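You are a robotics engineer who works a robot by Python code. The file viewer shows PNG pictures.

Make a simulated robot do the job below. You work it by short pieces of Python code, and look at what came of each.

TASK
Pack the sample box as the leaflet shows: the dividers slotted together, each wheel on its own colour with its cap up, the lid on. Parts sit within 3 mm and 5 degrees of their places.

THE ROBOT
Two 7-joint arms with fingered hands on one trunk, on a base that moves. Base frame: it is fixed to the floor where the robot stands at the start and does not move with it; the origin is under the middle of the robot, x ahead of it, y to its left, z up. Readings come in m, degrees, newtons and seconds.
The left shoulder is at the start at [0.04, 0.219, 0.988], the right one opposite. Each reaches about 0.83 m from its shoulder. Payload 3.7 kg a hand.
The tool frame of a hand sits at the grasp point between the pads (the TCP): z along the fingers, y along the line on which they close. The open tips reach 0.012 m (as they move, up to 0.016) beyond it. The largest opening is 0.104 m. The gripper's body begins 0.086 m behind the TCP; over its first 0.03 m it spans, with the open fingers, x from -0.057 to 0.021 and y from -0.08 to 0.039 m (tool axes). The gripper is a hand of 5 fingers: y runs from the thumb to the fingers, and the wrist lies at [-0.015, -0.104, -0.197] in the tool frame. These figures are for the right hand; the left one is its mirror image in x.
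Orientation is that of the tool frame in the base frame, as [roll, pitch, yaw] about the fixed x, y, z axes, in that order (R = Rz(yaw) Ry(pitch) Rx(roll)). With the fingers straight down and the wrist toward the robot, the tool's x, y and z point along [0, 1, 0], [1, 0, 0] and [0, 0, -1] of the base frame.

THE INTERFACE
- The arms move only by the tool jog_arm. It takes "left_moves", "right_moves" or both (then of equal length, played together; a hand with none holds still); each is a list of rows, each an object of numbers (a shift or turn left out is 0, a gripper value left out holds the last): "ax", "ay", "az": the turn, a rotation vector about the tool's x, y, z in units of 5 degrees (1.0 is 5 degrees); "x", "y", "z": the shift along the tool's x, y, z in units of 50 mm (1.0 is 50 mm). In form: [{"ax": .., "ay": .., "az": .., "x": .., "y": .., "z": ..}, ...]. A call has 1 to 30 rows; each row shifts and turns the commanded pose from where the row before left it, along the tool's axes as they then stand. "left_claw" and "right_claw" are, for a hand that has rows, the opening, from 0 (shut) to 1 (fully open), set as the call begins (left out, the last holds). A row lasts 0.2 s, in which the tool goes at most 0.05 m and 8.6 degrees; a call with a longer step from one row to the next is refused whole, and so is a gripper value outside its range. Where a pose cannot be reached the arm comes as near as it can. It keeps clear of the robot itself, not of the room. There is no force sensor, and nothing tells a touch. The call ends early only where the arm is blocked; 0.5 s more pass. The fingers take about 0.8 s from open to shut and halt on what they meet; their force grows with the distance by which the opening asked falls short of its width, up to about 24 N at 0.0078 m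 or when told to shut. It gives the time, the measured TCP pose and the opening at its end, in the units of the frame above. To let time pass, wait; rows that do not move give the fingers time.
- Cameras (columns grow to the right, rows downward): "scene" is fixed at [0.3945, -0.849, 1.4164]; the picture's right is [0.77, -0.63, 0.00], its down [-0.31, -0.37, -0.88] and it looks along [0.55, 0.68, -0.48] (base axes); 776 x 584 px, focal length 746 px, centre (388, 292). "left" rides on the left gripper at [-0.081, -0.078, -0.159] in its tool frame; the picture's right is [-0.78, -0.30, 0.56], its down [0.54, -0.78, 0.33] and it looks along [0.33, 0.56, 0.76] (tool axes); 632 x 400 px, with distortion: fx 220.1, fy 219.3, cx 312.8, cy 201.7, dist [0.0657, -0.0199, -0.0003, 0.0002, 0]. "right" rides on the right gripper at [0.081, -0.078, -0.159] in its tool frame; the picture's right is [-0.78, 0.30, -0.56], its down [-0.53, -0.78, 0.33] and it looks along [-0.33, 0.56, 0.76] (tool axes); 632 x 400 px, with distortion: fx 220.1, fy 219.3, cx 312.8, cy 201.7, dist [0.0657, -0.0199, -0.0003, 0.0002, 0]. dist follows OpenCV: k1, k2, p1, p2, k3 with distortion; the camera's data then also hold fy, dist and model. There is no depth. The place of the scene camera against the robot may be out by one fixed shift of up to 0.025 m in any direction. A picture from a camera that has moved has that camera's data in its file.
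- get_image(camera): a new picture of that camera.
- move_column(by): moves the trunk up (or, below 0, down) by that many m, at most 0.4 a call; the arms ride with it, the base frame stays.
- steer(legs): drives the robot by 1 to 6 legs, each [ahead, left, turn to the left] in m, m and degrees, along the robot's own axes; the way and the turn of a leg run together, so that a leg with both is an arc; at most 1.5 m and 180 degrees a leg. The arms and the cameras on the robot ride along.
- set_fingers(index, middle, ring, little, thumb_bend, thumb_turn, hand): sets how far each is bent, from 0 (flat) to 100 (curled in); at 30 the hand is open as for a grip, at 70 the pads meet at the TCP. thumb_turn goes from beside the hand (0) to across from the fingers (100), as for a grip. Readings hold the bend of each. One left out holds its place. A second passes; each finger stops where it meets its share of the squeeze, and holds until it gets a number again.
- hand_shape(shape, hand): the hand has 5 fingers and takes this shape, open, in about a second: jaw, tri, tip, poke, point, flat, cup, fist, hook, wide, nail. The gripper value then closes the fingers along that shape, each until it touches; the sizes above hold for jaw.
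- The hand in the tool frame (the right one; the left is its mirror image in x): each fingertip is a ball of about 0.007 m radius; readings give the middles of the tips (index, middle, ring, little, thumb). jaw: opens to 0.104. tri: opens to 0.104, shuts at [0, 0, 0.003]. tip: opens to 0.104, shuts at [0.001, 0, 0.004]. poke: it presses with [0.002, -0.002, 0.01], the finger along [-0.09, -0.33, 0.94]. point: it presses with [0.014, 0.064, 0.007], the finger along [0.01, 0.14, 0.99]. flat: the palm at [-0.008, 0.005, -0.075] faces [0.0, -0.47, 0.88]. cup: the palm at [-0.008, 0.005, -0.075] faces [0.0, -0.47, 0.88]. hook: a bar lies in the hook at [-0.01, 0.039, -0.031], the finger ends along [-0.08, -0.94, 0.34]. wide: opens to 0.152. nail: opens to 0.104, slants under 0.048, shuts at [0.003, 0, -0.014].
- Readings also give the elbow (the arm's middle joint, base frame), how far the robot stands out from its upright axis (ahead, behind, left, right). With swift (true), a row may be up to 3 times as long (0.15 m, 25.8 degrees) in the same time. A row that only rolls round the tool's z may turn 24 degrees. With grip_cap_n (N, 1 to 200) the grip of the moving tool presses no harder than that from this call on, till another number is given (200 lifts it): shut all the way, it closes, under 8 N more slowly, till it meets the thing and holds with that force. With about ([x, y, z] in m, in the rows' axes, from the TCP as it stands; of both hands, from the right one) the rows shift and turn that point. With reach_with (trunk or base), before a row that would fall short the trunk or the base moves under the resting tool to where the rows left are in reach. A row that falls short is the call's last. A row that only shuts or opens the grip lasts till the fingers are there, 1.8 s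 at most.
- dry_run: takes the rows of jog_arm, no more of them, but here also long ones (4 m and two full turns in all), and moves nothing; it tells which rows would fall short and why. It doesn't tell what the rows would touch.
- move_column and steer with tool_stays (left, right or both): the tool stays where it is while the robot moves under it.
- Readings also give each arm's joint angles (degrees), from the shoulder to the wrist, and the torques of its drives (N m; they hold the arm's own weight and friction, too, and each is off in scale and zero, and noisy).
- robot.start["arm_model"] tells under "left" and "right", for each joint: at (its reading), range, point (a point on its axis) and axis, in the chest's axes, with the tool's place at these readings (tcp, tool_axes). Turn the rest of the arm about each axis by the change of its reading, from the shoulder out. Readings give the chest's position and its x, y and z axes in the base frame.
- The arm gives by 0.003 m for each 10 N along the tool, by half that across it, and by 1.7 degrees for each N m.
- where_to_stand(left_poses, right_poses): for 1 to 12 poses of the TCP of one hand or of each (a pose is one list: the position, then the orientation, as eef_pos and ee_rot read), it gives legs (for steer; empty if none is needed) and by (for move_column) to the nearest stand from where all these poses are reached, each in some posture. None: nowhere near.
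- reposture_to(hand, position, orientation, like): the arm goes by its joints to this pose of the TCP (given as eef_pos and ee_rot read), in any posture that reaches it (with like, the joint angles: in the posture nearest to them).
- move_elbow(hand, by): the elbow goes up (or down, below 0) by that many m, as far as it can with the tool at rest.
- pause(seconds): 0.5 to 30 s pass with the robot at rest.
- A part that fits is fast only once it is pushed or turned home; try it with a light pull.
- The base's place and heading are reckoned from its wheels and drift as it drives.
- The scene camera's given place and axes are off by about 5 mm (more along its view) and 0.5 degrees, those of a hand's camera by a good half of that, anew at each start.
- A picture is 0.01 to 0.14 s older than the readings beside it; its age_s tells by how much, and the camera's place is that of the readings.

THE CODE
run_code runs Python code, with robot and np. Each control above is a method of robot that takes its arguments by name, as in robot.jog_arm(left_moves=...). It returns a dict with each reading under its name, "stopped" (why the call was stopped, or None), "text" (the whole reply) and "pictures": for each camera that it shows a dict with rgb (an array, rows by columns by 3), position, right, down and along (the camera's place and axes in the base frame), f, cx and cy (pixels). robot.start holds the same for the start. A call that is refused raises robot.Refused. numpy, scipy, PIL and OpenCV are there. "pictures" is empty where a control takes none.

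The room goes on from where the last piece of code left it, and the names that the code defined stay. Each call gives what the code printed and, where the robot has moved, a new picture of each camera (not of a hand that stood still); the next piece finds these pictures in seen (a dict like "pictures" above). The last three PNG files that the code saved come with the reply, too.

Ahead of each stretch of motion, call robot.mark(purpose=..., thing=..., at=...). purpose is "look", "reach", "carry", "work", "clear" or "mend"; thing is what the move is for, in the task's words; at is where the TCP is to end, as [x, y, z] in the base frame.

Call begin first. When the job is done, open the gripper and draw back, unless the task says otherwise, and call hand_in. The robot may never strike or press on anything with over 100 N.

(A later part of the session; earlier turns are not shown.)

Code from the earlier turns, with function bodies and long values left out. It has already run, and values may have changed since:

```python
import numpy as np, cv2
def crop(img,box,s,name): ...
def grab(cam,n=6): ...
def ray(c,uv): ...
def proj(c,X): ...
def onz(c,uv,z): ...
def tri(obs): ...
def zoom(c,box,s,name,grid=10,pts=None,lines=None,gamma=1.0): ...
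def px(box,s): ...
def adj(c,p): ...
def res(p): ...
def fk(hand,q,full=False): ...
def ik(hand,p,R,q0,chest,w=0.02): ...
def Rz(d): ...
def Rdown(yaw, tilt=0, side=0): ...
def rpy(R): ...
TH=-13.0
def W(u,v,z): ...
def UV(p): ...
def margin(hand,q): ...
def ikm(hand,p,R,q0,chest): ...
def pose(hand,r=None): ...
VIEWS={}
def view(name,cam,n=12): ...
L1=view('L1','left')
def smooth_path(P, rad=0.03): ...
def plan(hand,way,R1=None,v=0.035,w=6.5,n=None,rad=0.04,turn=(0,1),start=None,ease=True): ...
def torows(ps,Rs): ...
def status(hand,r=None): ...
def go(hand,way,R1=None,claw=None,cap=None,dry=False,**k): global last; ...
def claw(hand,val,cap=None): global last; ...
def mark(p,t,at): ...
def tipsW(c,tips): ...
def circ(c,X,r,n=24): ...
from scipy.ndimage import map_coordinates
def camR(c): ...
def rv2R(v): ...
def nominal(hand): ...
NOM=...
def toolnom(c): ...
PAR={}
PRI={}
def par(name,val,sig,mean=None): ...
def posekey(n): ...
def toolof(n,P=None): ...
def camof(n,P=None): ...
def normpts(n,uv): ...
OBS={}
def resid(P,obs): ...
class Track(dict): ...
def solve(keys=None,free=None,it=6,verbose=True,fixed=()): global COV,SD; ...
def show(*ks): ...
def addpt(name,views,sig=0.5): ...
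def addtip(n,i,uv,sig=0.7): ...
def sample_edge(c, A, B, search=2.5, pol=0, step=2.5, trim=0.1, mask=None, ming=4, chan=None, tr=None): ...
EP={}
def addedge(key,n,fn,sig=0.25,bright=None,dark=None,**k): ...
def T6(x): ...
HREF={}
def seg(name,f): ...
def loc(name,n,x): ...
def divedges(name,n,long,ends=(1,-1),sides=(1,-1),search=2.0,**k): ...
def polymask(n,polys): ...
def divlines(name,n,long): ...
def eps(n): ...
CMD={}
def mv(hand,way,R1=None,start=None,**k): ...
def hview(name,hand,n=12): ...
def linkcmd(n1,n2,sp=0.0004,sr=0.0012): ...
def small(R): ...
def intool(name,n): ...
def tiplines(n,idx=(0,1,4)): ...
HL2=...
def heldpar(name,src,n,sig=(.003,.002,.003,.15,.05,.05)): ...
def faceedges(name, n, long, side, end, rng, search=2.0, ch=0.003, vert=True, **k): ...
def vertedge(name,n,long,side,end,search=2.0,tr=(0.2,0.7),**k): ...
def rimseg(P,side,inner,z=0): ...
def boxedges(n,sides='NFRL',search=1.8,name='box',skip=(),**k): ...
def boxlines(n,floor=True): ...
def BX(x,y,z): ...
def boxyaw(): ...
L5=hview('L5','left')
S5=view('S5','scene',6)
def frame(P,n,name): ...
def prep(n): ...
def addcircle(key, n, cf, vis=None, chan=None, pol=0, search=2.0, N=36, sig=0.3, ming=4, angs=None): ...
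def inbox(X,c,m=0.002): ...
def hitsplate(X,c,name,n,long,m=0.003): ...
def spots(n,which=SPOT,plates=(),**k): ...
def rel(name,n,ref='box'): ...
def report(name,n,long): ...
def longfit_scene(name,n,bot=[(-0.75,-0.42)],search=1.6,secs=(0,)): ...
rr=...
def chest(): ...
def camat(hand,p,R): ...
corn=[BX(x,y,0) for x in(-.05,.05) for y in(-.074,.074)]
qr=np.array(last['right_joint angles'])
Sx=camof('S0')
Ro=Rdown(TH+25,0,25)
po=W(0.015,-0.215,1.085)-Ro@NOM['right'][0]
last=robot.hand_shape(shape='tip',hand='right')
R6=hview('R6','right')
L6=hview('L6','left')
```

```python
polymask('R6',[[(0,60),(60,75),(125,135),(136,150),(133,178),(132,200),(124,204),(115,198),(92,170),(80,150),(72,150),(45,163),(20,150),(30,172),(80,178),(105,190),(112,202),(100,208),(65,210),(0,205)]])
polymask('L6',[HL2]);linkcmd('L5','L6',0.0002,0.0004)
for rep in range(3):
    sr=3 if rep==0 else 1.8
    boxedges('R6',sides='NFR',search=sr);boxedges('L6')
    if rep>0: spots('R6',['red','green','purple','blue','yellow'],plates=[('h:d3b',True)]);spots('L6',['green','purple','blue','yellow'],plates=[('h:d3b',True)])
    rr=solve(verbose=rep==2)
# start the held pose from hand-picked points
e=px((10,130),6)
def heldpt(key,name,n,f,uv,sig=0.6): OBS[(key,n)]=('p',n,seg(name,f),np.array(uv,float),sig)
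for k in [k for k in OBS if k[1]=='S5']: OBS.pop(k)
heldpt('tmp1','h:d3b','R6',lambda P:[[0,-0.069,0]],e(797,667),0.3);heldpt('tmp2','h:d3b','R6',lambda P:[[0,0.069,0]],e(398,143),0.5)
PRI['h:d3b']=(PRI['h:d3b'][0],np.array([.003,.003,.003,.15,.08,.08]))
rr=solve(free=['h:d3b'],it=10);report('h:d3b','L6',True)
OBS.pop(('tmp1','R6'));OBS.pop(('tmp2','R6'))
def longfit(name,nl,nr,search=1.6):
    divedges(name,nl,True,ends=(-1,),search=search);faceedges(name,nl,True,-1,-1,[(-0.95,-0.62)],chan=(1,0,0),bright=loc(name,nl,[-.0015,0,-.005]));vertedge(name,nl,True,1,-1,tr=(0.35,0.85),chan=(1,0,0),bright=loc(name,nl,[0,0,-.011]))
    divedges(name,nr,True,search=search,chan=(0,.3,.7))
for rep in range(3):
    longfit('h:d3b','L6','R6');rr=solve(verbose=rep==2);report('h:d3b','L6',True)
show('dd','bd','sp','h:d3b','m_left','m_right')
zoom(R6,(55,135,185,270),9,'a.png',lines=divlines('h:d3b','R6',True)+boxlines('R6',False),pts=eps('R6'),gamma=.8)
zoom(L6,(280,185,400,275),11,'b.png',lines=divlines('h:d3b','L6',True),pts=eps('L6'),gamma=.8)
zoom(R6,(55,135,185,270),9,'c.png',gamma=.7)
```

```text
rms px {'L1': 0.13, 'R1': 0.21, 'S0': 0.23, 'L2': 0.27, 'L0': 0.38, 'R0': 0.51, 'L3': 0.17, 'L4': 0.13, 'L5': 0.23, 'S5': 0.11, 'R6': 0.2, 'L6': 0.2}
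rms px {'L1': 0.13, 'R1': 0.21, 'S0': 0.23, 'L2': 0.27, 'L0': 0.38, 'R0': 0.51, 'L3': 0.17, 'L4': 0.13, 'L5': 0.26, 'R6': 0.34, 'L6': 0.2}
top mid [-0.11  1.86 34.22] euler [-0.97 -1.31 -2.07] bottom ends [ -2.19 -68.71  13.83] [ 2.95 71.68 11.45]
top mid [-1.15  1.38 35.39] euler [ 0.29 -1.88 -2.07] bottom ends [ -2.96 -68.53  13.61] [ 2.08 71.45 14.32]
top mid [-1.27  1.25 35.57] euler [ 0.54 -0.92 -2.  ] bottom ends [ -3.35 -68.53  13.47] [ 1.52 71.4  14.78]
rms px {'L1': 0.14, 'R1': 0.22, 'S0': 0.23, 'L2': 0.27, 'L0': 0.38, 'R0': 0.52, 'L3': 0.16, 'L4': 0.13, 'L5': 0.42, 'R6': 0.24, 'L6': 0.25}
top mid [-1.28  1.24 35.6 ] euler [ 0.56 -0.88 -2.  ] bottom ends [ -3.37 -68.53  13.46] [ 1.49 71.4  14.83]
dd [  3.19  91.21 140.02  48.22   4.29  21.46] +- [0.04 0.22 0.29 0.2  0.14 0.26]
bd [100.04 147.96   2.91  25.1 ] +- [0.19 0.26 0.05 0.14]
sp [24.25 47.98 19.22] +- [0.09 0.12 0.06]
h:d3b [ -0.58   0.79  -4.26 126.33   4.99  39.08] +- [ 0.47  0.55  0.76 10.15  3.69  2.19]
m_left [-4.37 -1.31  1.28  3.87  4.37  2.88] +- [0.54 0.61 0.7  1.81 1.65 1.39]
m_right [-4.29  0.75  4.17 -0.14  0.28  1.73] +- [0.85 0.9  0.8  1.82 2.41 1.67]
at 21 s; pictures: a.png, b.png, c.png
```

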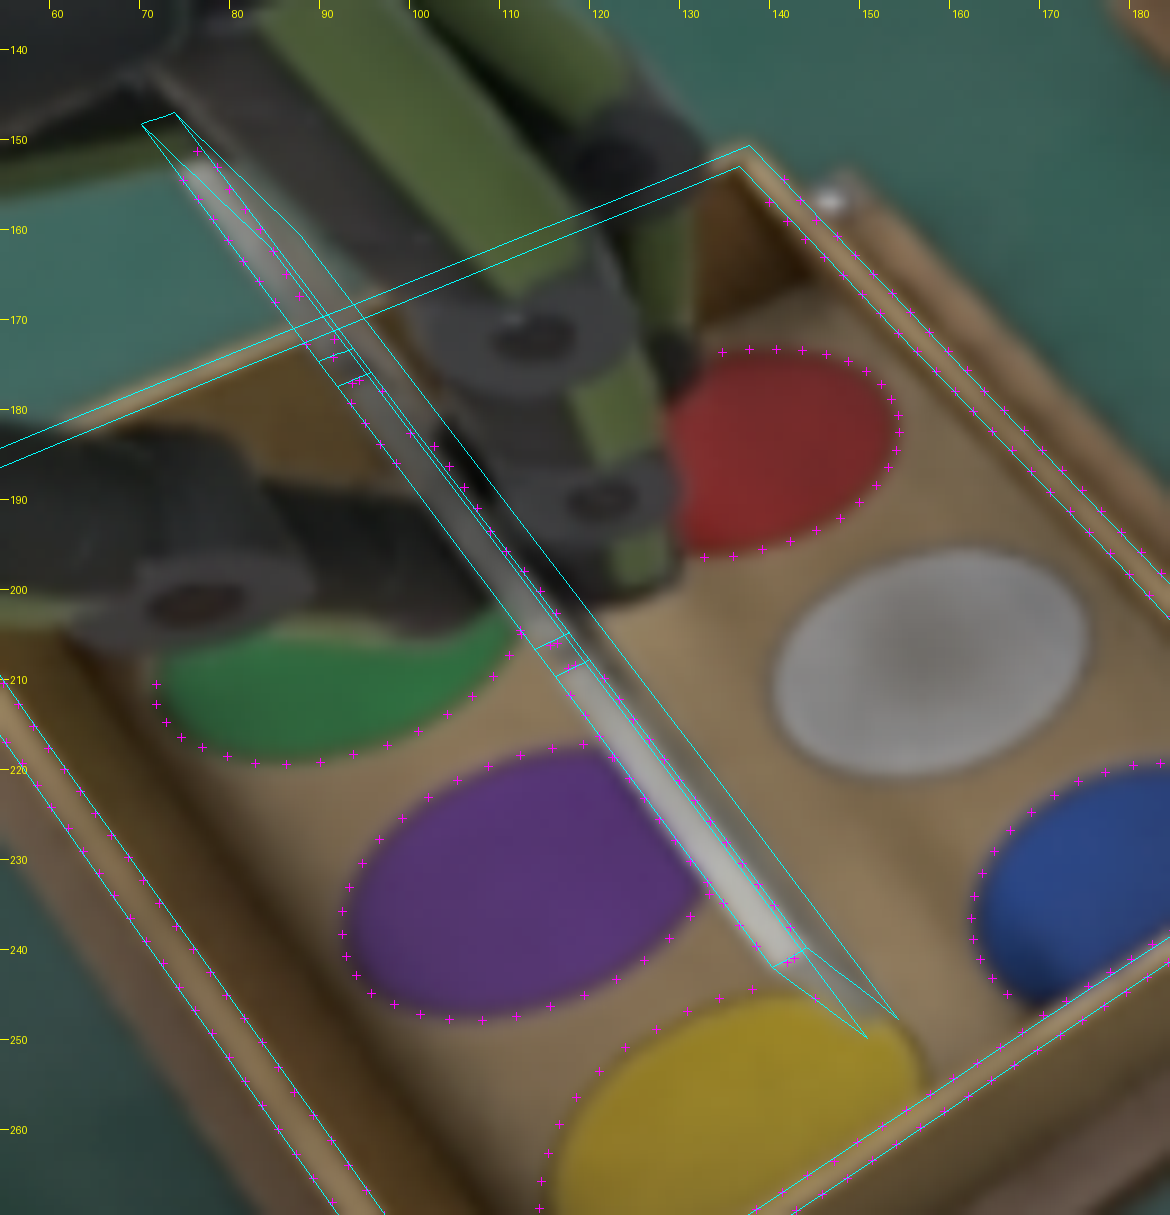

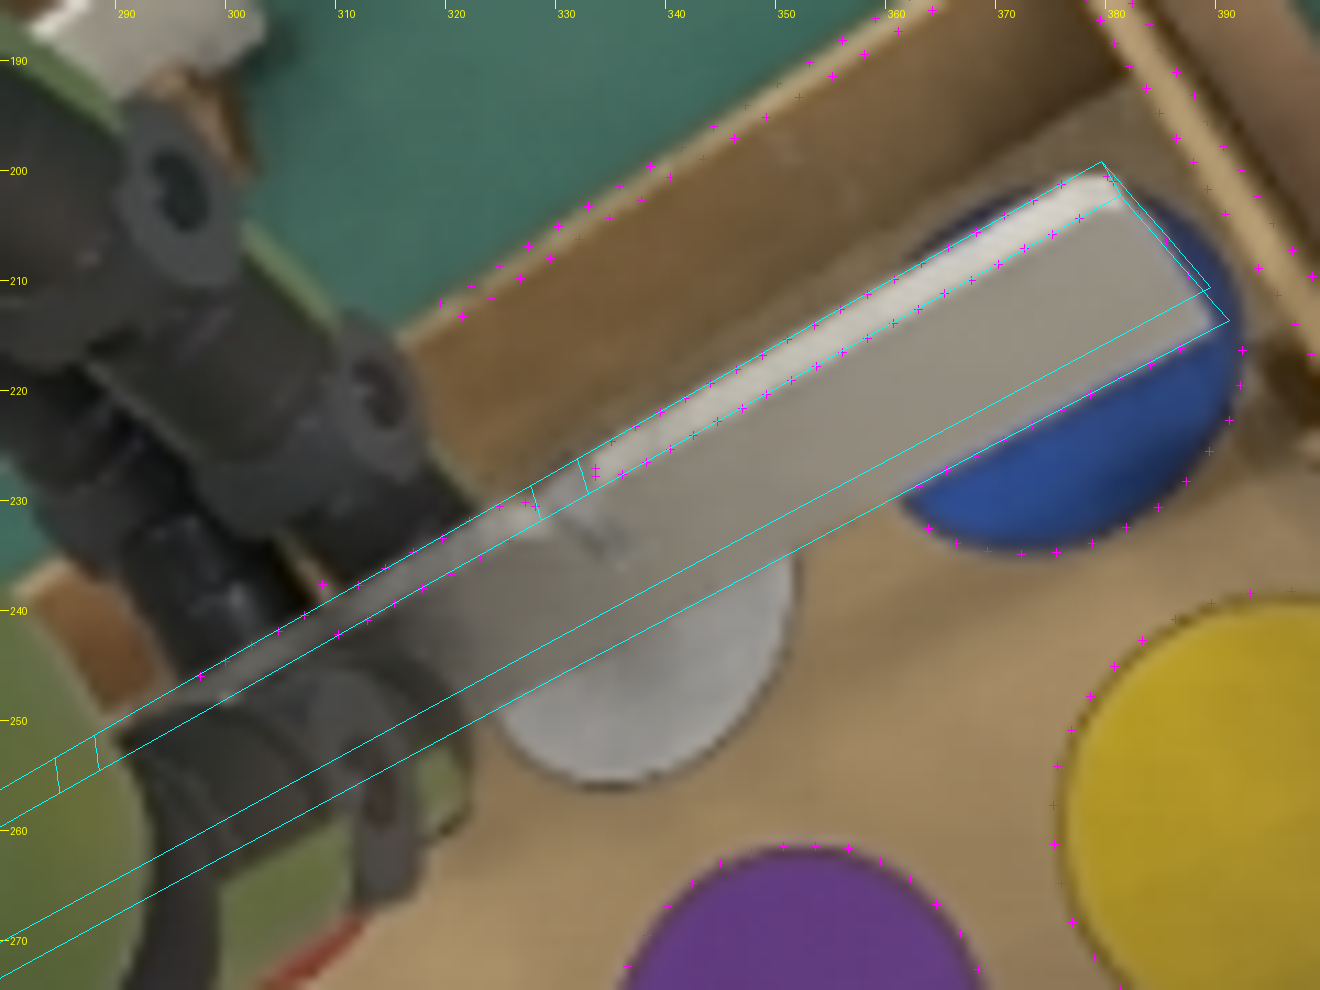

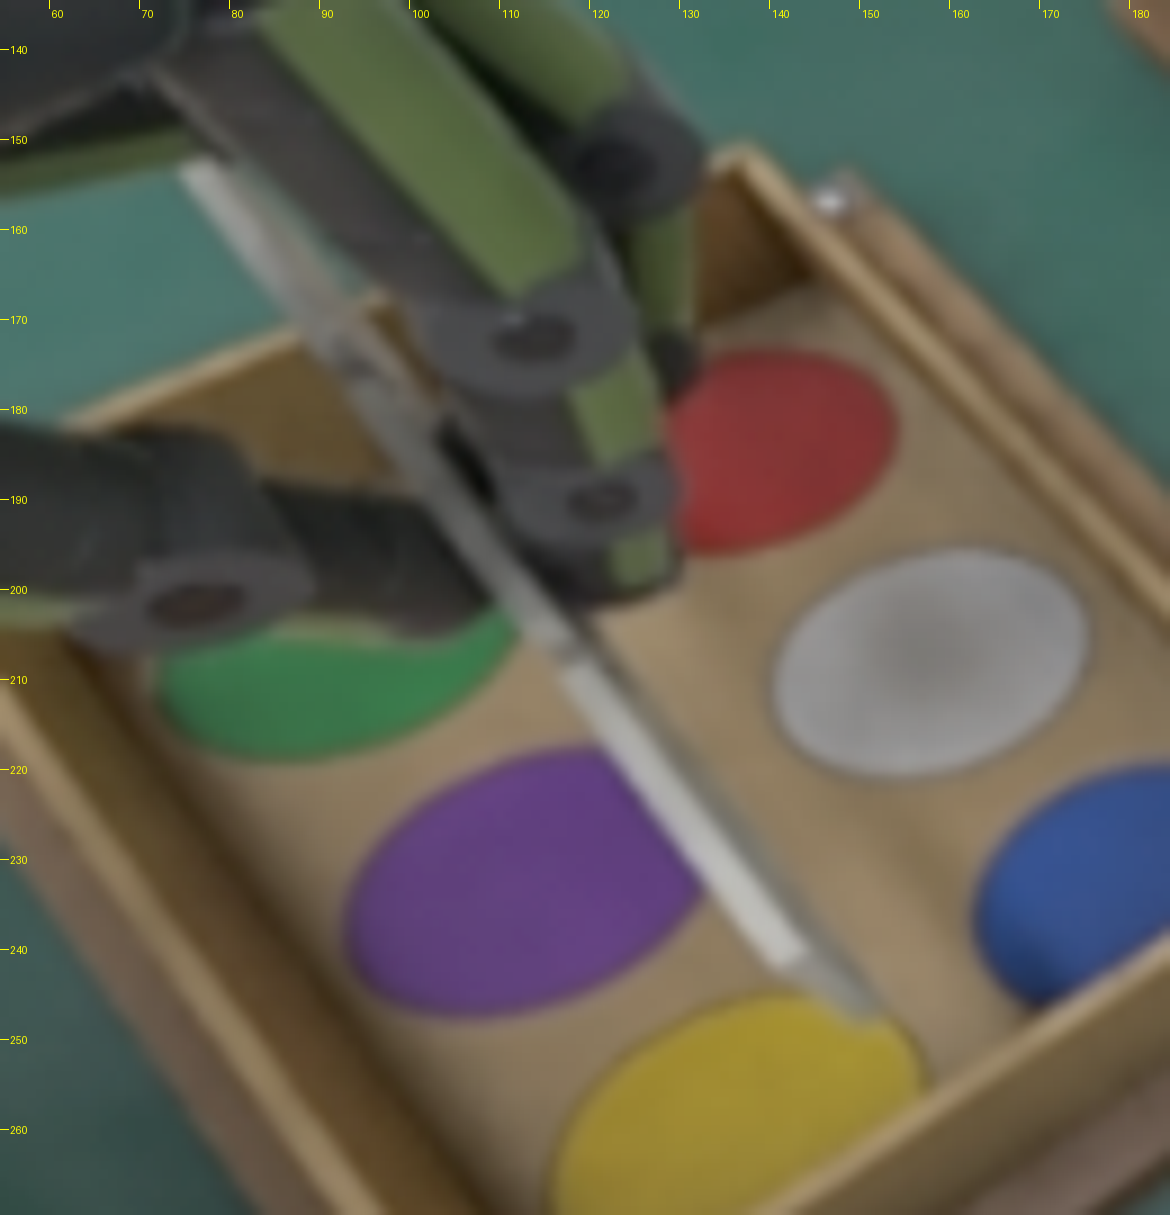

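```python
for k in [k for k in OBS if k[1]=='L5' and isinstance(k[0],tuple) and k[0][0]=='h:d3b']: OBS.pop(k)
par('tp',[0.001],[0.001])
def vertedge(name,n,long,side,end,search=2.0,tr=(0.2,0.7),**k):
    Li=2 if long else 1
    f=lambda P:[[side*P['dd'][0]/2,end*(P['dd'][Li]/2-(P['tp'][0] if (z<0 and long) else 0)),z] for z in(0,-P['dd'][5])]
    return addedge((name,'vert',end,side),n,seg(name,f),search=search,tr=tr,step=2,**(k or dict(bright=loc(name,n,[side*.0015,0,-.011]))))
R6['mask'][140:154,66:84]=1
for n in('L2','L3'): vertedge('d3',n,True,1,-1,tr=(0.25,0.85))
for rep in range(2):
    longfit('h:d3b','L6','R6');rr=solve(verbose=rep==1);report('h:d3b','L6',True)
show('dd','tp','h:d3b')
p,R=toolof('L6');pb,Rb=T6(PAR['box'])
X,e_=tri([(camof('R6'),(76.2,201.6)),(camof('L6'),(312.5,256.3))]);print('thumb joint',(X-p)@R*1000,(X-p)@Rb*1000,e_)
X,e_=tri([(camof('R6'),(121.5,190)),(camof('L6'),(314,219.5))]);print('index DIP',(X-p)@R*1000,(X-p)@Rb*1000,e_)
X,e_=tri([(camof('R6'),(113.5,172.2)),(camof('L6'),(295.5,202))]);print('index PIP',(X-p)@R*1000,(X-p)@Rb*1000,e_)
def onplane(c,uv,p,nrm):
    d=ray(c,uv);t=((p-c['position'])@nrm)/(d@nrm);return c['position']+d*t[:,None]
print('thumb underside',(onplane(camof('R6'),[(102,205.5),(85,206),(66,207),(45,204),(30,200),(10,200),(0,198)],p,R[:,0])-p)@Rb*1000)
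zoom(R6,(0,60,150,240),6,'a.png',gamma=.6)
zoom(L6,(370,200,420,250),20,'b.png',gamma=.6)
```

```text
top mid [-1.36  1.19 35.5 ] euler [ 0.37 -1.02 -2.02] bottom ends [ -3.43 -68.78  13.49] [ 1.49 71.42 14.4 ]
rms px {'L1': 0.13, 'R1': 0.22, 'S0': 0.23, 'L2': 0.27, 'L0': 0.38, 'R0': 0.52, 'L3': 0.17, 'L4': 0.13, 'L5': 0.21, 'R6': 0.22, 'L6': 0.24}
top mid [-1.35  1.17 35.48] euler [ 0.36 -1.   -2.02] bottom ends [ -3.44 -68.81  13.49] [ 1.49 71.38 14.37]
dd [  3.2   91.24 140.28  48.17   4.16  21.55] +- [0.04 0.22 0.3  0.2  0.15 0.26]
tp [0.97] +- [0.19]
h:d3b [ -0.7    0.65  -4.26 124.4    1.18  39.  ] +- [ 0.48  0.55  0.76 10.33  4.01  2.24]
thumb joint [ -7.2535 -17.8362 -16.0477] [-19.8802  -7.3099  13.402 ] [array([0. , 0.1]), array([-0.1, -0. ])]
index DIP [-16.4006  12.6163 -10.6127] [ 11.0472 -16.4035  12.2337] [array([0.1, 0.4]), array([-0.4, -0.1])]
index PIP [-17.5776  20.9496 -33.922 ] [ 16.0641 -17.6144  36.4725] [array([0.1, 0.3]), array([-0.3, -0. ])]
thumb underside [[-10.7052   0.0038 -12.443 ]
 [-19.7945  -0.0272  -3.2872]
 [-29.1761  -0.0579   5.4112]
 [-35.9442  -0.0911  18.0343]
 [-39.2213  -0.1135  27.7794]
 [-46.2582  -0.138   35.1185]
 [-48.4523  -0.1504  40.1696]]
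at 21 s; pictures: a.png, b.png
```

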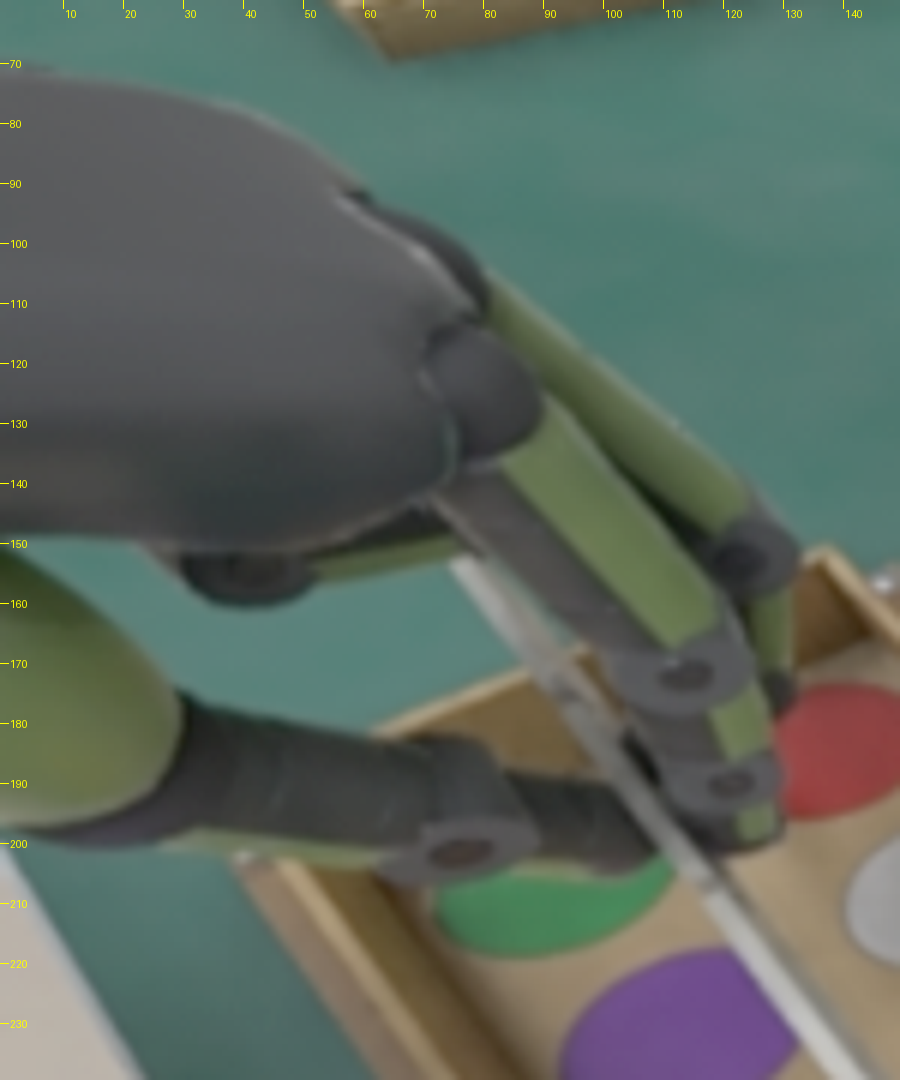

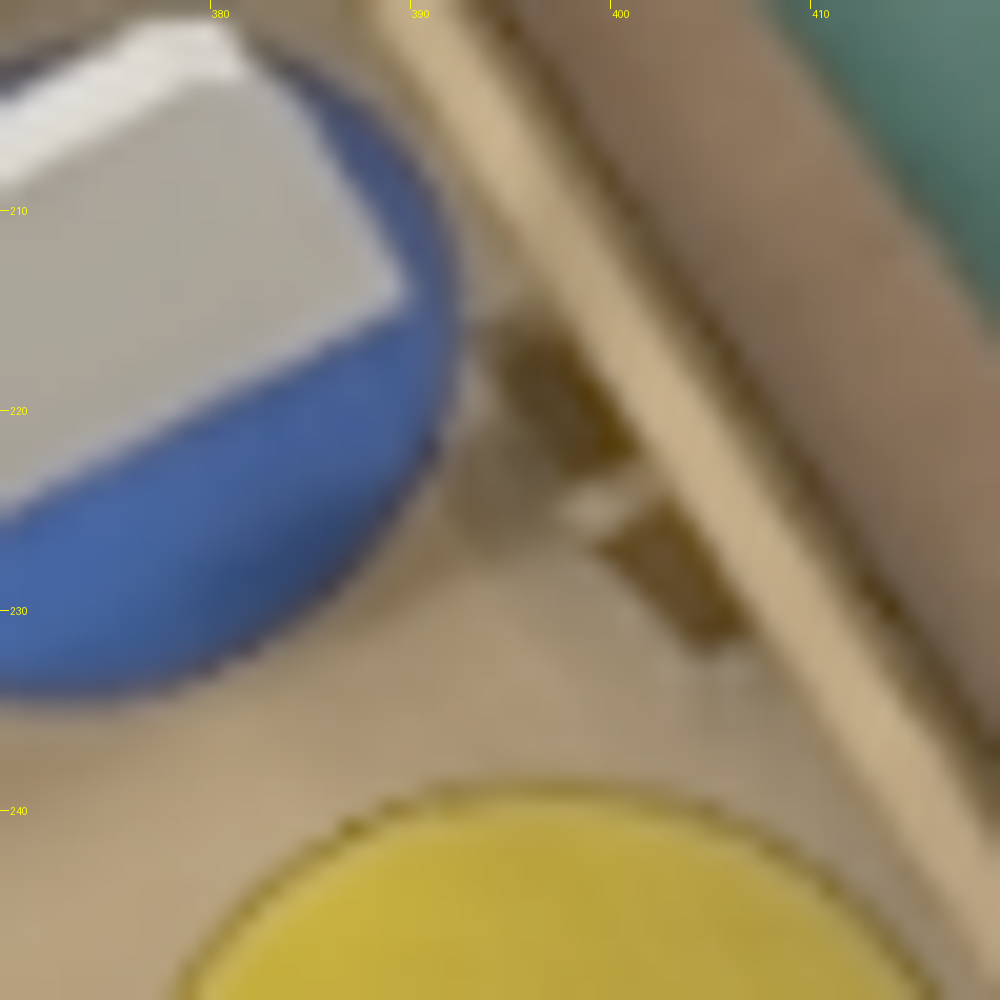

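```python
def target_for(name,tl,Ql=np.eye(3),ref='box'):
    p,R=T6(PAR[ref]);R=Rz(np.degrees(PAR[ref][5]));q=p+R@np.array(tl);Q=R@Ql
    x=PAR[name];Qt=rv2R(x[3:])@HREF[name];Rt=Q@Qt.T;return q-Rt@x[:3],Rt
h=PAR['dd'][5]
pa,Ra=target_for('h:d3b',[0,0,h+0.005]);pb_,_=target_for('h:d3b',[0,0,h-0.003])
mark('carry','long divider',pb_)
mv('left',[pa,pb_],Ra,start=toolof('L6'),v=0.005,rad=0.003,turn=(0,0.55))
print(last['left_fingertips'])
L7=hview('L7','left');R7=hview('R7','right');R7['with']='L7';linkcmd('R6','R7',0.0003,0.0005)
HREF['h:d3c']=HREF['h:d3b'];par('h:d3c',PAR['h:d3b'],(.0007,.0007,.0007,.03,.015,.02))
zoom(R7,(55,135,195,285),8,'a.png',lines=divlines('h:d3c','R7',True)+boxlines('R7',False),gamma=.8)
zoom(L7,(270,165,445,345),7,'b.png',lines=divlines('h:d3c','L7',True)+boxlines('L7',False),gamma=.8)
```

```text
left stopped: None t 22.7 pos [ 0.997  -0.0336  0.8439] uv [ 0.0002 -0.0052  0.8439] rot [172.8, 0.1, 78.7] gap 0.0014 q [41.8, 14.4, -70.6, 120.9, 5.6, -98.9, 64.5]
  rows 6 err mm [-0.8 -1.   0.7] rot err [ 0.08 -0.24 -0.15]
[[-0.0082, 0.0063, 0.0042], [0.0086, 0.0078, 0.0031], [0.0245, -0.0039, -0.0658], [0.0368, -0.007, -0.0709], [-0.0001, -0.0073, 0.002]]
view L7 read - cmd mm [ 0.18 -1.01  1.28] deg [ 0.11 -0.2  -0.05]
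view R7 read - cmd mm [-0.58  1.12  1.35] deg [ 0.08  0.04 -0.23]
at 23 s; pictures: scene, left, a.png, b.png
```

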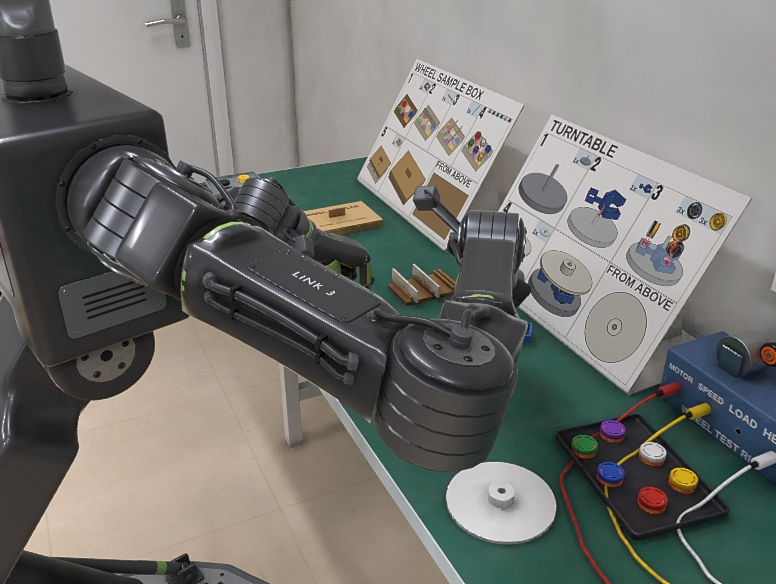

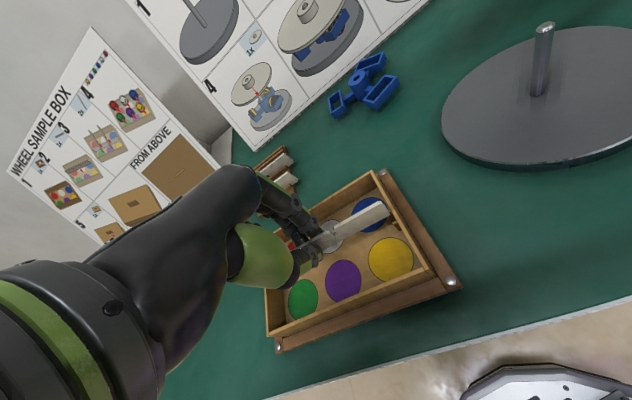

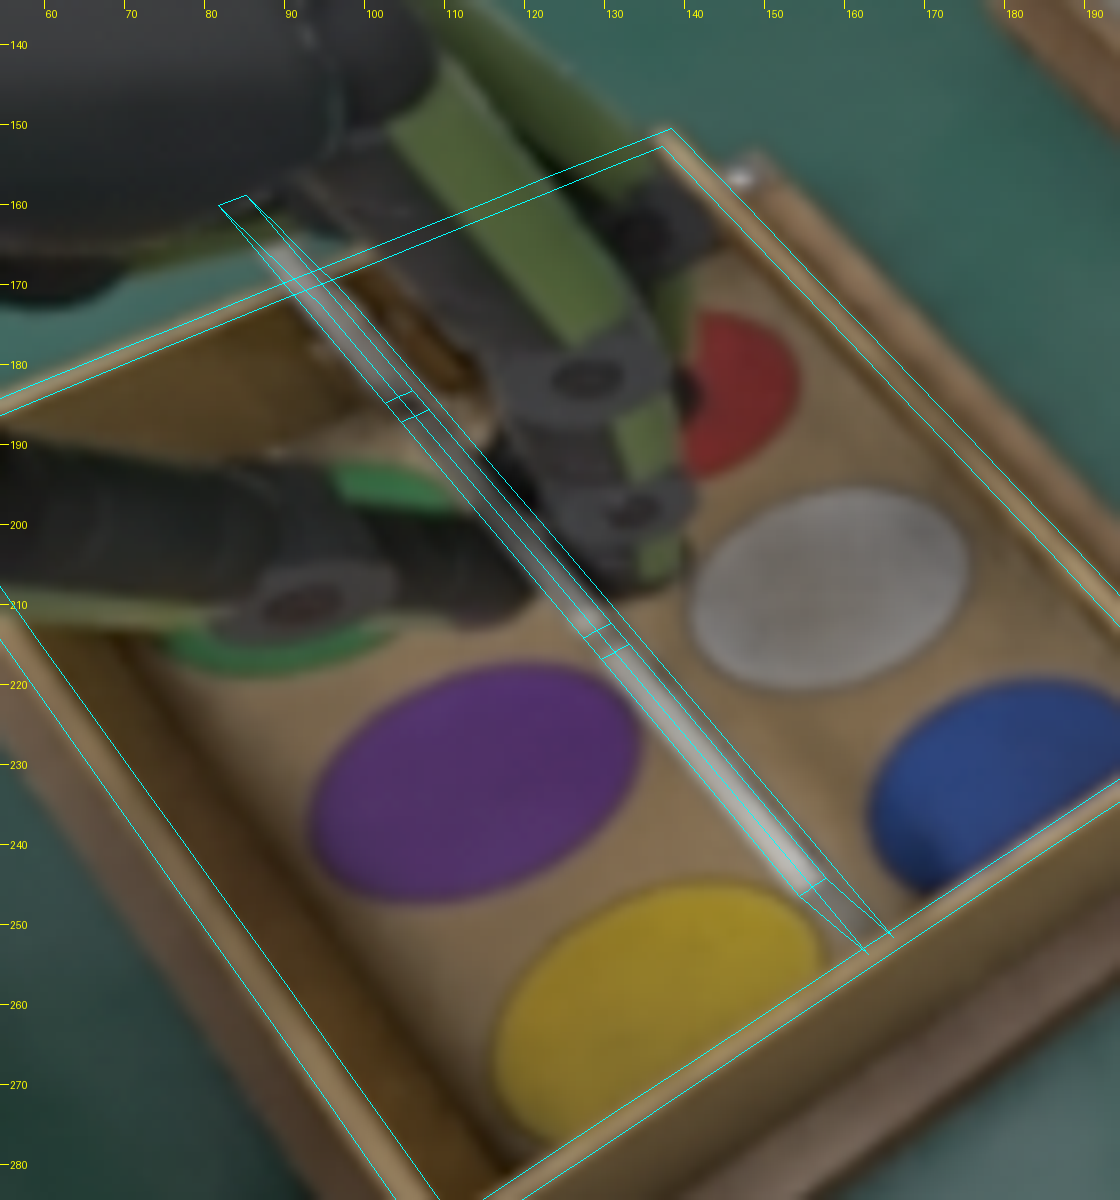

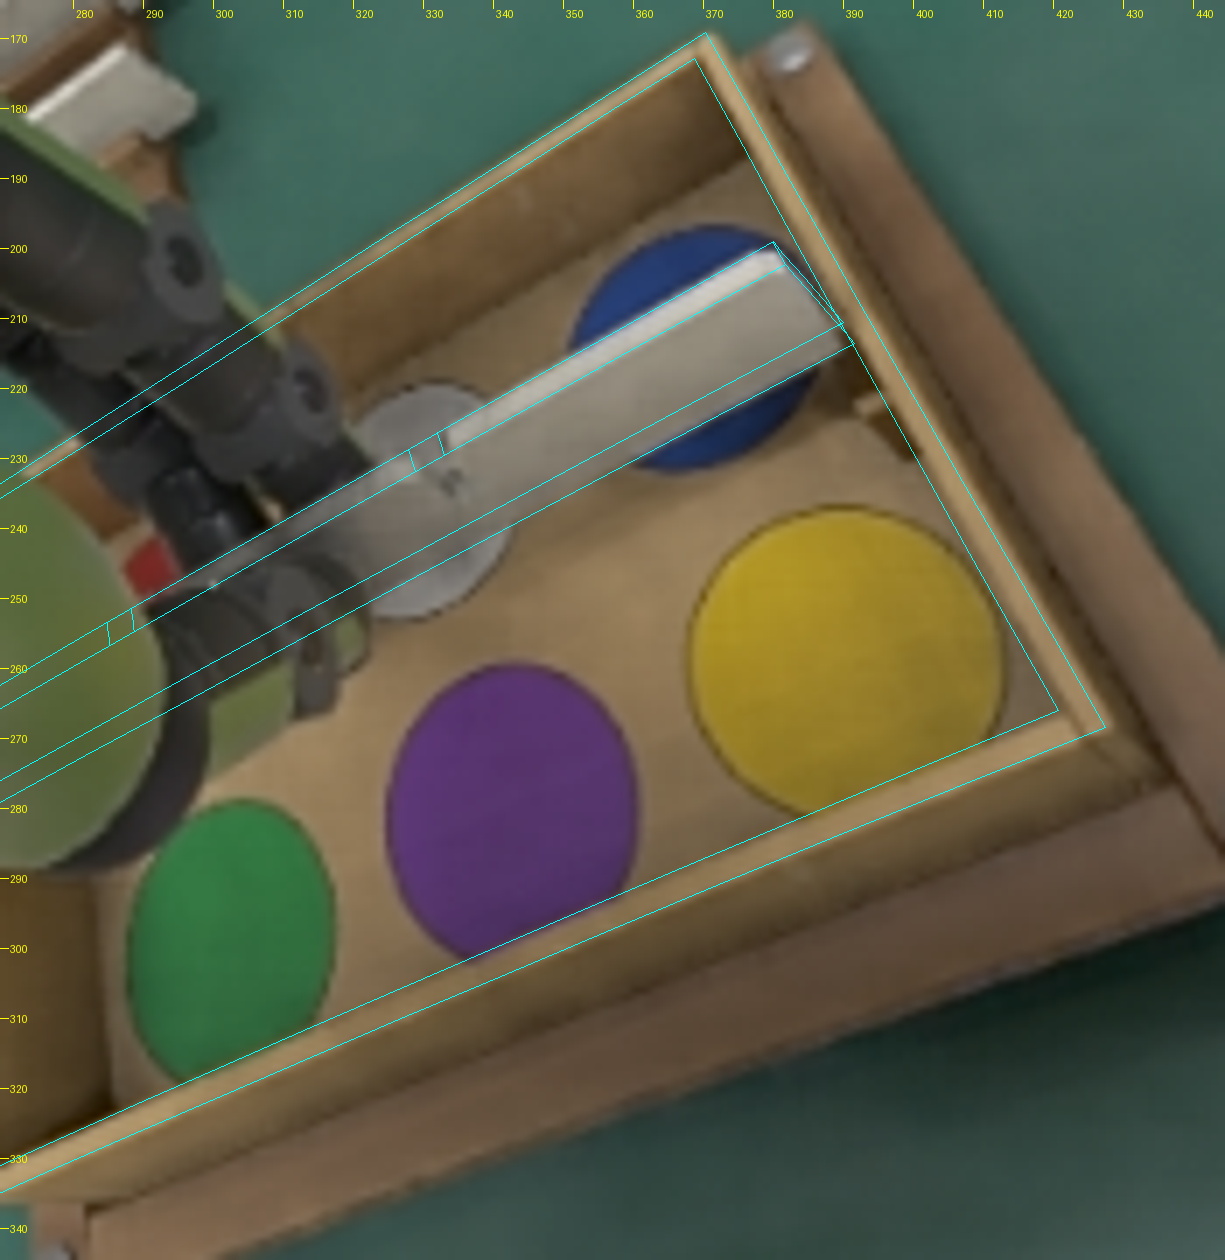

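```python
def segdist(p1,q1,p2,q2):
    d1=q1-p1;d2=q2-p2;r_=p1-p2;a_=d1@d1;e_=d2@d2+1e-12;f=d2@r_;c_=d1@r_;b_=d1@d2;den=a_*e_-b_*b_
    s_=np.clip((b_*f-c_*e_)/den,0,1) if den>1e-14 else 0.;t=(b_*s_+f)/e_
    if t<0:t=0;s_=np.clip(-c_/a_,0,1)
    elif t>1:t=1;s_=np.clip((b_-c_)/a_,0,1)
    return np.linalg.norm(p1+d1*s_-p2-d2*t)
def handcaps(n):
    c=VIEWS[n];tp=np.array(c['tips']);p,R=toolof(n);sx=1 if c['cam']=='left' else -1;caps=[]
    th=tp[4];j=th+[0,-0.0105,-0.018];k_=np.array([0,-0.035+0.5*(th[1]+0.007),-0.05])
    caps+=[(th,j,0.009),(j,k_,0.012),(k_,np.array([0,-0.045,-0.09]),0.02)]
    for i in(0,1):
        if tp[i][2]>-0.03:
            d_=tp[i]+[0,0.006,-0.014];e_=tp[i]+[0,0.0145-0.3*(tp[i][1]-0.007),-0.038]
            caps+=[(tp[i],d_,0.008),(d_,e_,0.01),(e_,np.array([tp[i][0],0.02,-0.085]),0.012)]
        else: caps+=[(np.array([tp[i][0],0.018,-0.036]),tp[i],0.012)]
    caps+=[(np.array([sx*0.027,0.018,-0.04]),np.array([sx*0.027,-0.007,-0.055]),0.013),(np.array([sx*0.042,0.012,-0.047]),np.array([sx*0.038,-0.007,-0.06]),0.013),(np.array([sx*0.017,0.0,-0.085]),np.array([sx*0.017,-0.05,-0.14]),0.042)]
    return [(p+R@a_,p+R@b_,r_) for a_,b_,r_ in caps]
def setocc(n,by,extra=None):
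    caps=sum([handcaps(b) for b in by],[]);o=camof(n)['position']
    def occ(X):
        X2=X+(o-X)/np.linalg.norm(o-X)*0.004
        return any(segdist(X2,o,a_,b_)<r_+0.001 for a_,b_,r_ in caps) or (extra is not None and extra(X))
    VIEWS[n]['occ']=occ
def sample_edge(c,A,B,search=2.5,pol=0,step=2.5,trim=0.1,mask=None,ming=4,chan=None,tr=None,vis=None):
    img=c['_f'];A=np.array(A);B=np.array(B);L=np.linalg.norm(np.diff(proj(c,[A,B]),axis=0))
    lo,hi=tr or(trim,1-trim)
    n=max(2,int(L*(hi-lo)/step)) if hi>lo else 1;ts=np.linspace(lo,hi,n);out=[];Xs=A+(B-A)*ts[:,None]
    U=proj(c,Xs);T=proj(c,Xs+(B-A)*1e-3)-U;T/=np.linalg.norm(T,axis=1,keepdims=True)
    ss=np.arange(-search-.7,search+.701,0.1);al=np.linspace(-1,1,5)*min(1.2,L*(hi-lo)/4+.4)
    for u,t,X in zip(U,T,Xs):
        if not(3<u[0]<img.shape[1]-4 and 3<u[1]<img.shape[0]-4):continue
        dz=(X-c['position'])@c['along']
        if dz<0.5*np.linalg.norm(X-c['position']):continue
        if mask is not None and mask[int(round(u[1])),int(round(u[0]))]:continue
        if c.get('occ') and c['occ'](X):continue
        if vis is not None and not vis(X,c):continue
        nn=np.array([-t[1],t[0]]);G=u+ss[:,None,None]*nn+al[None,:,None]*t
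        pr=np.stack([map_coordinates(c['_s'][k],[G[...,1],G[...,0]],order=3,prefilter=False).mean(1) for k in range(3)],1)
        dg=(pr[10:]-pr[:-10]);sm=ss[5:-5]
        if isinstance(chan,str): g=np.linalg.norm(dg,axis=1)
        else:
            g=dg@np.array(chan if chan is not None else [.3,.59,.11]);g=g*pol if pol else np.abs(g)
        i=np.argmax(g)
        if i<2 or i>len(g)-3 or g[i]<ming: continue
        j0=i;j1=i
        while j0>0 and g[j0-1]>0.75*g[i]:j0-=1
        while j1<len(g)-1 and g[j1+1]>0.75*g[i]:j1+=1
        w=g[j0:j1+1]-0.75*g[i];out.append(u+nn*(w@sm[j0:j1+1]/w.sum()))
    return np.array(out).reshape(-1,2)
def prep(n):
    c=camof(n);src=VIEWS[n]
    if '_s' not in src:
        from scipy.ndimage import spline_filter
        src['_f']=src['rgb'].astype(np.float32);src['_s']=[spline_filter(src['_f'][:,:,k],3) for k in range(3)]
    c['_f']=src['_f'];c['_s']=src['_s'];c['occ']=src.get('occ');return c
def addedge(key,n,fn,sig=0.25,bright=None,dark=None,**k):
    c=prep(n);src=VIEWS[n]
    A,B=fn(PAR,n);pol=k.pop('pol',0)
    ref=bright if bright is not None else dark
    if ref is not None:
        M=(A+B)/2;d_=(B-A)/np.linalg.norm(B-A);rf=ref-d_*((ref-M)@d_)
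        um,ub,uc=proj(c,[M,M+d_*0.001,rf]);t=ub-um;pol=np.sign(np.array([-t[1],t[0]])@(uc-um))*(1 if bright is not None else -1)
    uv=sample_edge(c,A,B,pol=pol,mask=k.pop('mask',src.get('mask')),**k)
    OBS.pop((key,n),None);EP.pop((key,n),None)
    if len(uv)>=1: OBS[(key,n)]=('e',n,fn,normpts(n,uv),sig);EP[(key,n)]=uv
    return len(uv)
def keysof(*ns): return [k for k,o in OBS.items() if o[1] in ns or (o[0]=='x' and k[0]=='link' and k[2] in ns)]
polymask('L7',[HL2]);setocc('R7',['L7'])
for rep in range(3):
    boxedges('R7');boxedges('L7');spots('R7',['red','green','purple','blue','yellow'],plates=[('h:d3c',True)]);spots('L7',['green','purple','blue','yellow'],plates=[('h:d3c',True)])
    longfit('h:d3c','L7','R7');rr=solve(verbose=rep==2);report('h:d3c','L7',True)
show('h:d3b','h:d3c','dd','bd')
p,R=toolof('L7');print((p-L7['cmd'][0])@Rz(TH)*1000,np.degrees(small(R@L7['cmd'][1].T))@Rz(TH))
zoom(R7,(70,145,185,270),9,'a.png',lines=divlines('h:d3c','R7',True),pts=eps('R7'),gamma=.8)
zoom(L7,(280,185,410,275),10,'b.png',lines=divlines('h:d3c','L7',True),pts=eps('L7'),gamma=.8)
```

```text
top mid [ 0.53 -0.37 19.54] euler [ 0.07 -0.05 -0.09] bottom ends [  0.45 -70.42  -2.06] [ 0.66 69.72 -1.89]
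top mid [ 0.56 -0.39 19.52] euler [ 0.06 -0.05 -0.09] bottom ends [  0.46 -70.43  -2.07] [ 0.69 69.69 -1.92]
rms px {'L1': 0.13, 'R1': 0.22, 'S0': 0.23, 'L2': 0.27, 'L0': 0.38, 'R0': 0.54, 'L3': 0.17, 'L4': 0.13, 'L5': 0.2, 'R6': 0.22, 'L6': 0.22, 'R7': 0.21, 'L7': 0.21}
top mid [ 0.56 -0.4  19.52] euler [ 0.06 -0.04 -0.1 ] bottom ends [  0.46 -70.44  -2.08] [ 0.69 69.68 -1.93]
h:d3b [ -0.83   0.6   -4.34 125.25   1.6   38.93] +- [ 0.36  0.38  0.51 10.22  3.86  2.11]
h:d3c [ -0.81   0.67  -4.07 126.9   -0.3   39.49] +- [0.35 0.37 0.47 9.8  4.18 2.4 ]
dd [  3.21  91.25 140.12  48.15   4.17  21.52] +- [0.04 0.22 0.28 0.18 0.13 0.25]
bd [100.03 148.01   2.86  25.15] +- [0.17 0.24 0.04 0.12]
[ 0.3638 -0.4422  1.2213] [ 0.1159 -0.2082 -0.0513]
at 23 s; pictures: a.png, b.png
```

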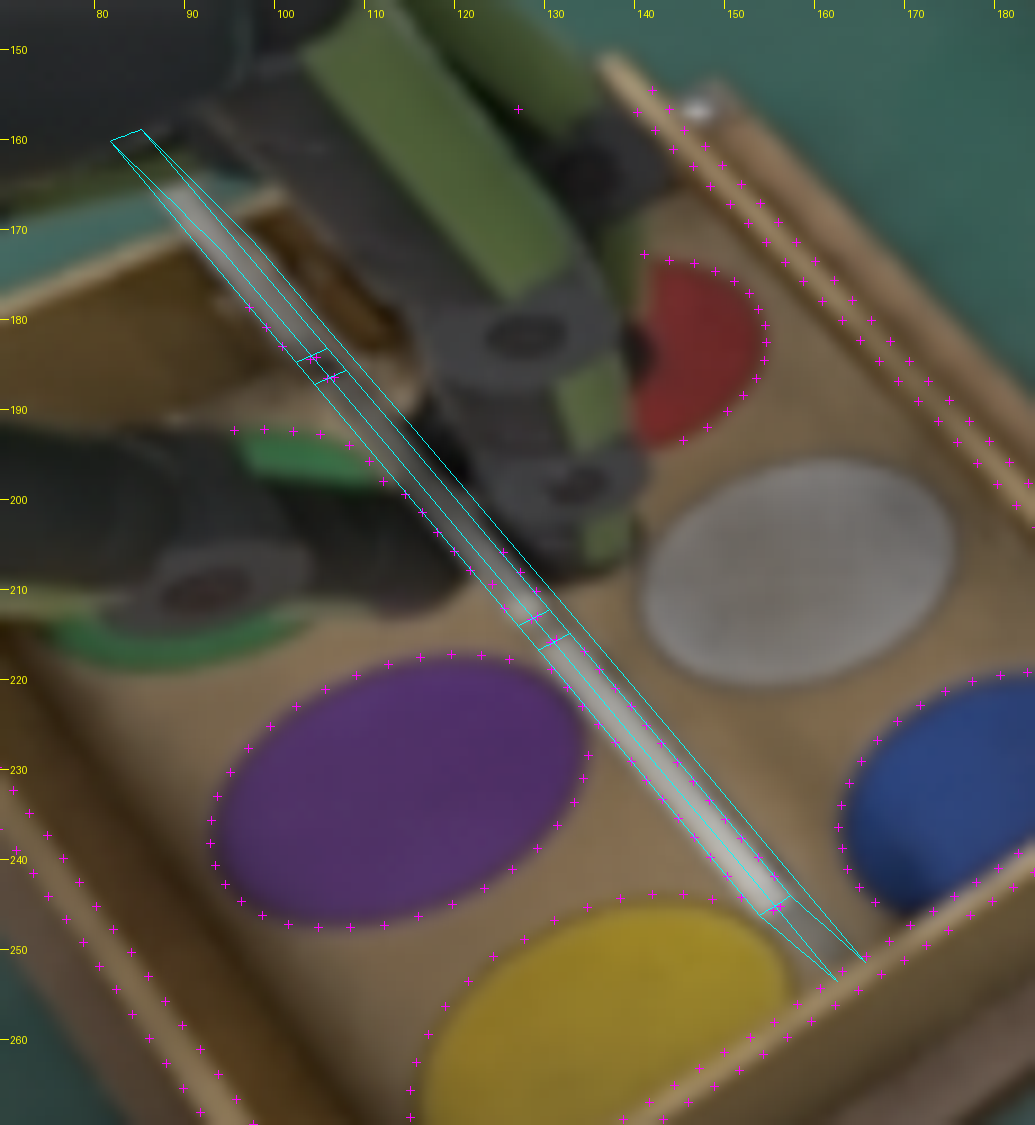

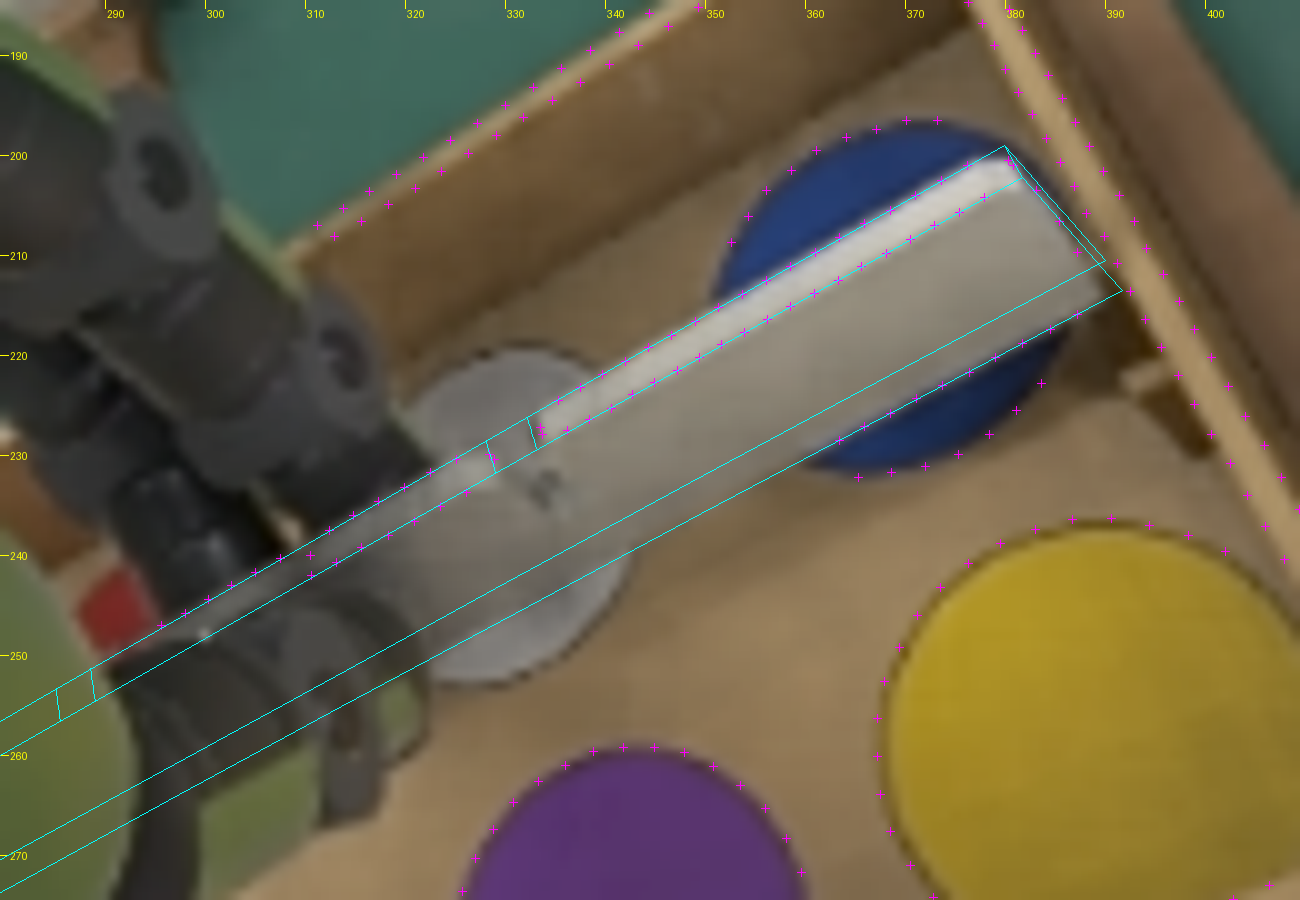

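```python
h=PAR['dd'][5];D=PAR['bd'][3]
pa,Ra=target_for('h:d3c',[0,0,h-0.005]);pb_,_=target_for('h:d3c',[0,0,h-D])
mark('carry','long divider',pb_)
mv('left',[pa,pb_],Ra,start=toolof('L7'),v=0.004,rad=0.002,turn=(0,0.3))
print(last['left_fingertips'],last['left_joint torques'])
L8=hview('L8','left');R8=hview('R8','right');R8['with']='L8';linkcmd('R7','R8',0.0003,0.0005)
HREF['h:d3d']=HREF['h:d3c'];par('h:d3d',PAR['h:d3c'],(.001,.001,.002,.05,.03,.02))
polymask('L8',[HL2]);setocc('R8',['L8'])
for rep in range(3):
    boxedges('R8');boxedges('L8');spots('R8',['red','green','purple','blue','yellow'],plates=[('h:d3d',True)]);spots('L8',['green','purple','blue','yellow'],plates=[('h:d3d',True)])
    divedges('h:d3d','L8',True,ends=(),search=1.8);divedges('h:d3d','R8',True,ends=(),search=1.8,chan=(0,.3,.7))
    rr=solve(keysof('L8','R8'),free=['h:d3d','v_L8','v_R8'],verbose=rep==2);report('h:d3d','L8',True)
show('h:d3d')
zoom(R8,(55,135,215,295),7,'a.png',gamma=.8)
zoom(L8,(260,155,435,345),6,'b.png',lines=divlines('h:d3d','L8',True),gamma=.8)
```

```text
left stopped: None t 24.8 pos [ 0.9967 -0.0334  0.8215] uv [-0.0002 -0.0051  0.8215] rot [172.8, 0.2, 78.8] gap 0.0 q [39.7, 15.4, -72.1, 119.0, 3.3, -95.2, 65.3]
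  rows 9 err mm [-0.9 -0.8  0.2] rot err [-0.07 -0.07 -0.1 ]
[[-0.0089, 0.0059, 0.0044], [0.0101, 0.0075, 0.004], [0.0245, -0.0039, -0.0658], [0.0368, -0.007, -0.0709], [-0.0003, -0.0069, 0.0035]] [8.99, -2.53, 3.93, 5.79, -0.51, 0.33, 0.05]
view L8 read - cmd mm [-0.32 -0.82  0.64] deg [-0.02 -0.08 -0.08]
view R8 read - cmd mm [-0.67  1.09  1.35] deg [ 0.07  0.03 -0.22]
top mid [-0.49 -0.89 -3.46] euler [ 0.21 -0.34 -0.43] bottom ends [ -0.88 -70.86 -25.24] [  0.17  69.25 -24.73]
top mid [-0.46 -0.7  -3.54] euler [ 0.12 -0.5  -0.45] bottom ends [ -0.82 -70.71 -25.21] [  0.27  69.4  -24.91]
rms px {'R8': 0.35, 'L8': 0.33}
top mid [-0.46 -0.64 -3.56] euler [ 0.1  -0.46 -0.45] bottom ends [ -0.83 -70.66 -25.21] [  0.26  69.46 -24.96]
h:d3d [ -1.17   0.04  -3.89 120.14   1.89  49.17] +- [ 0.18  0.12  0.27 40.21  5.42  2.33]
at 25 s; pictures: scene, left, a.png, b.png
```

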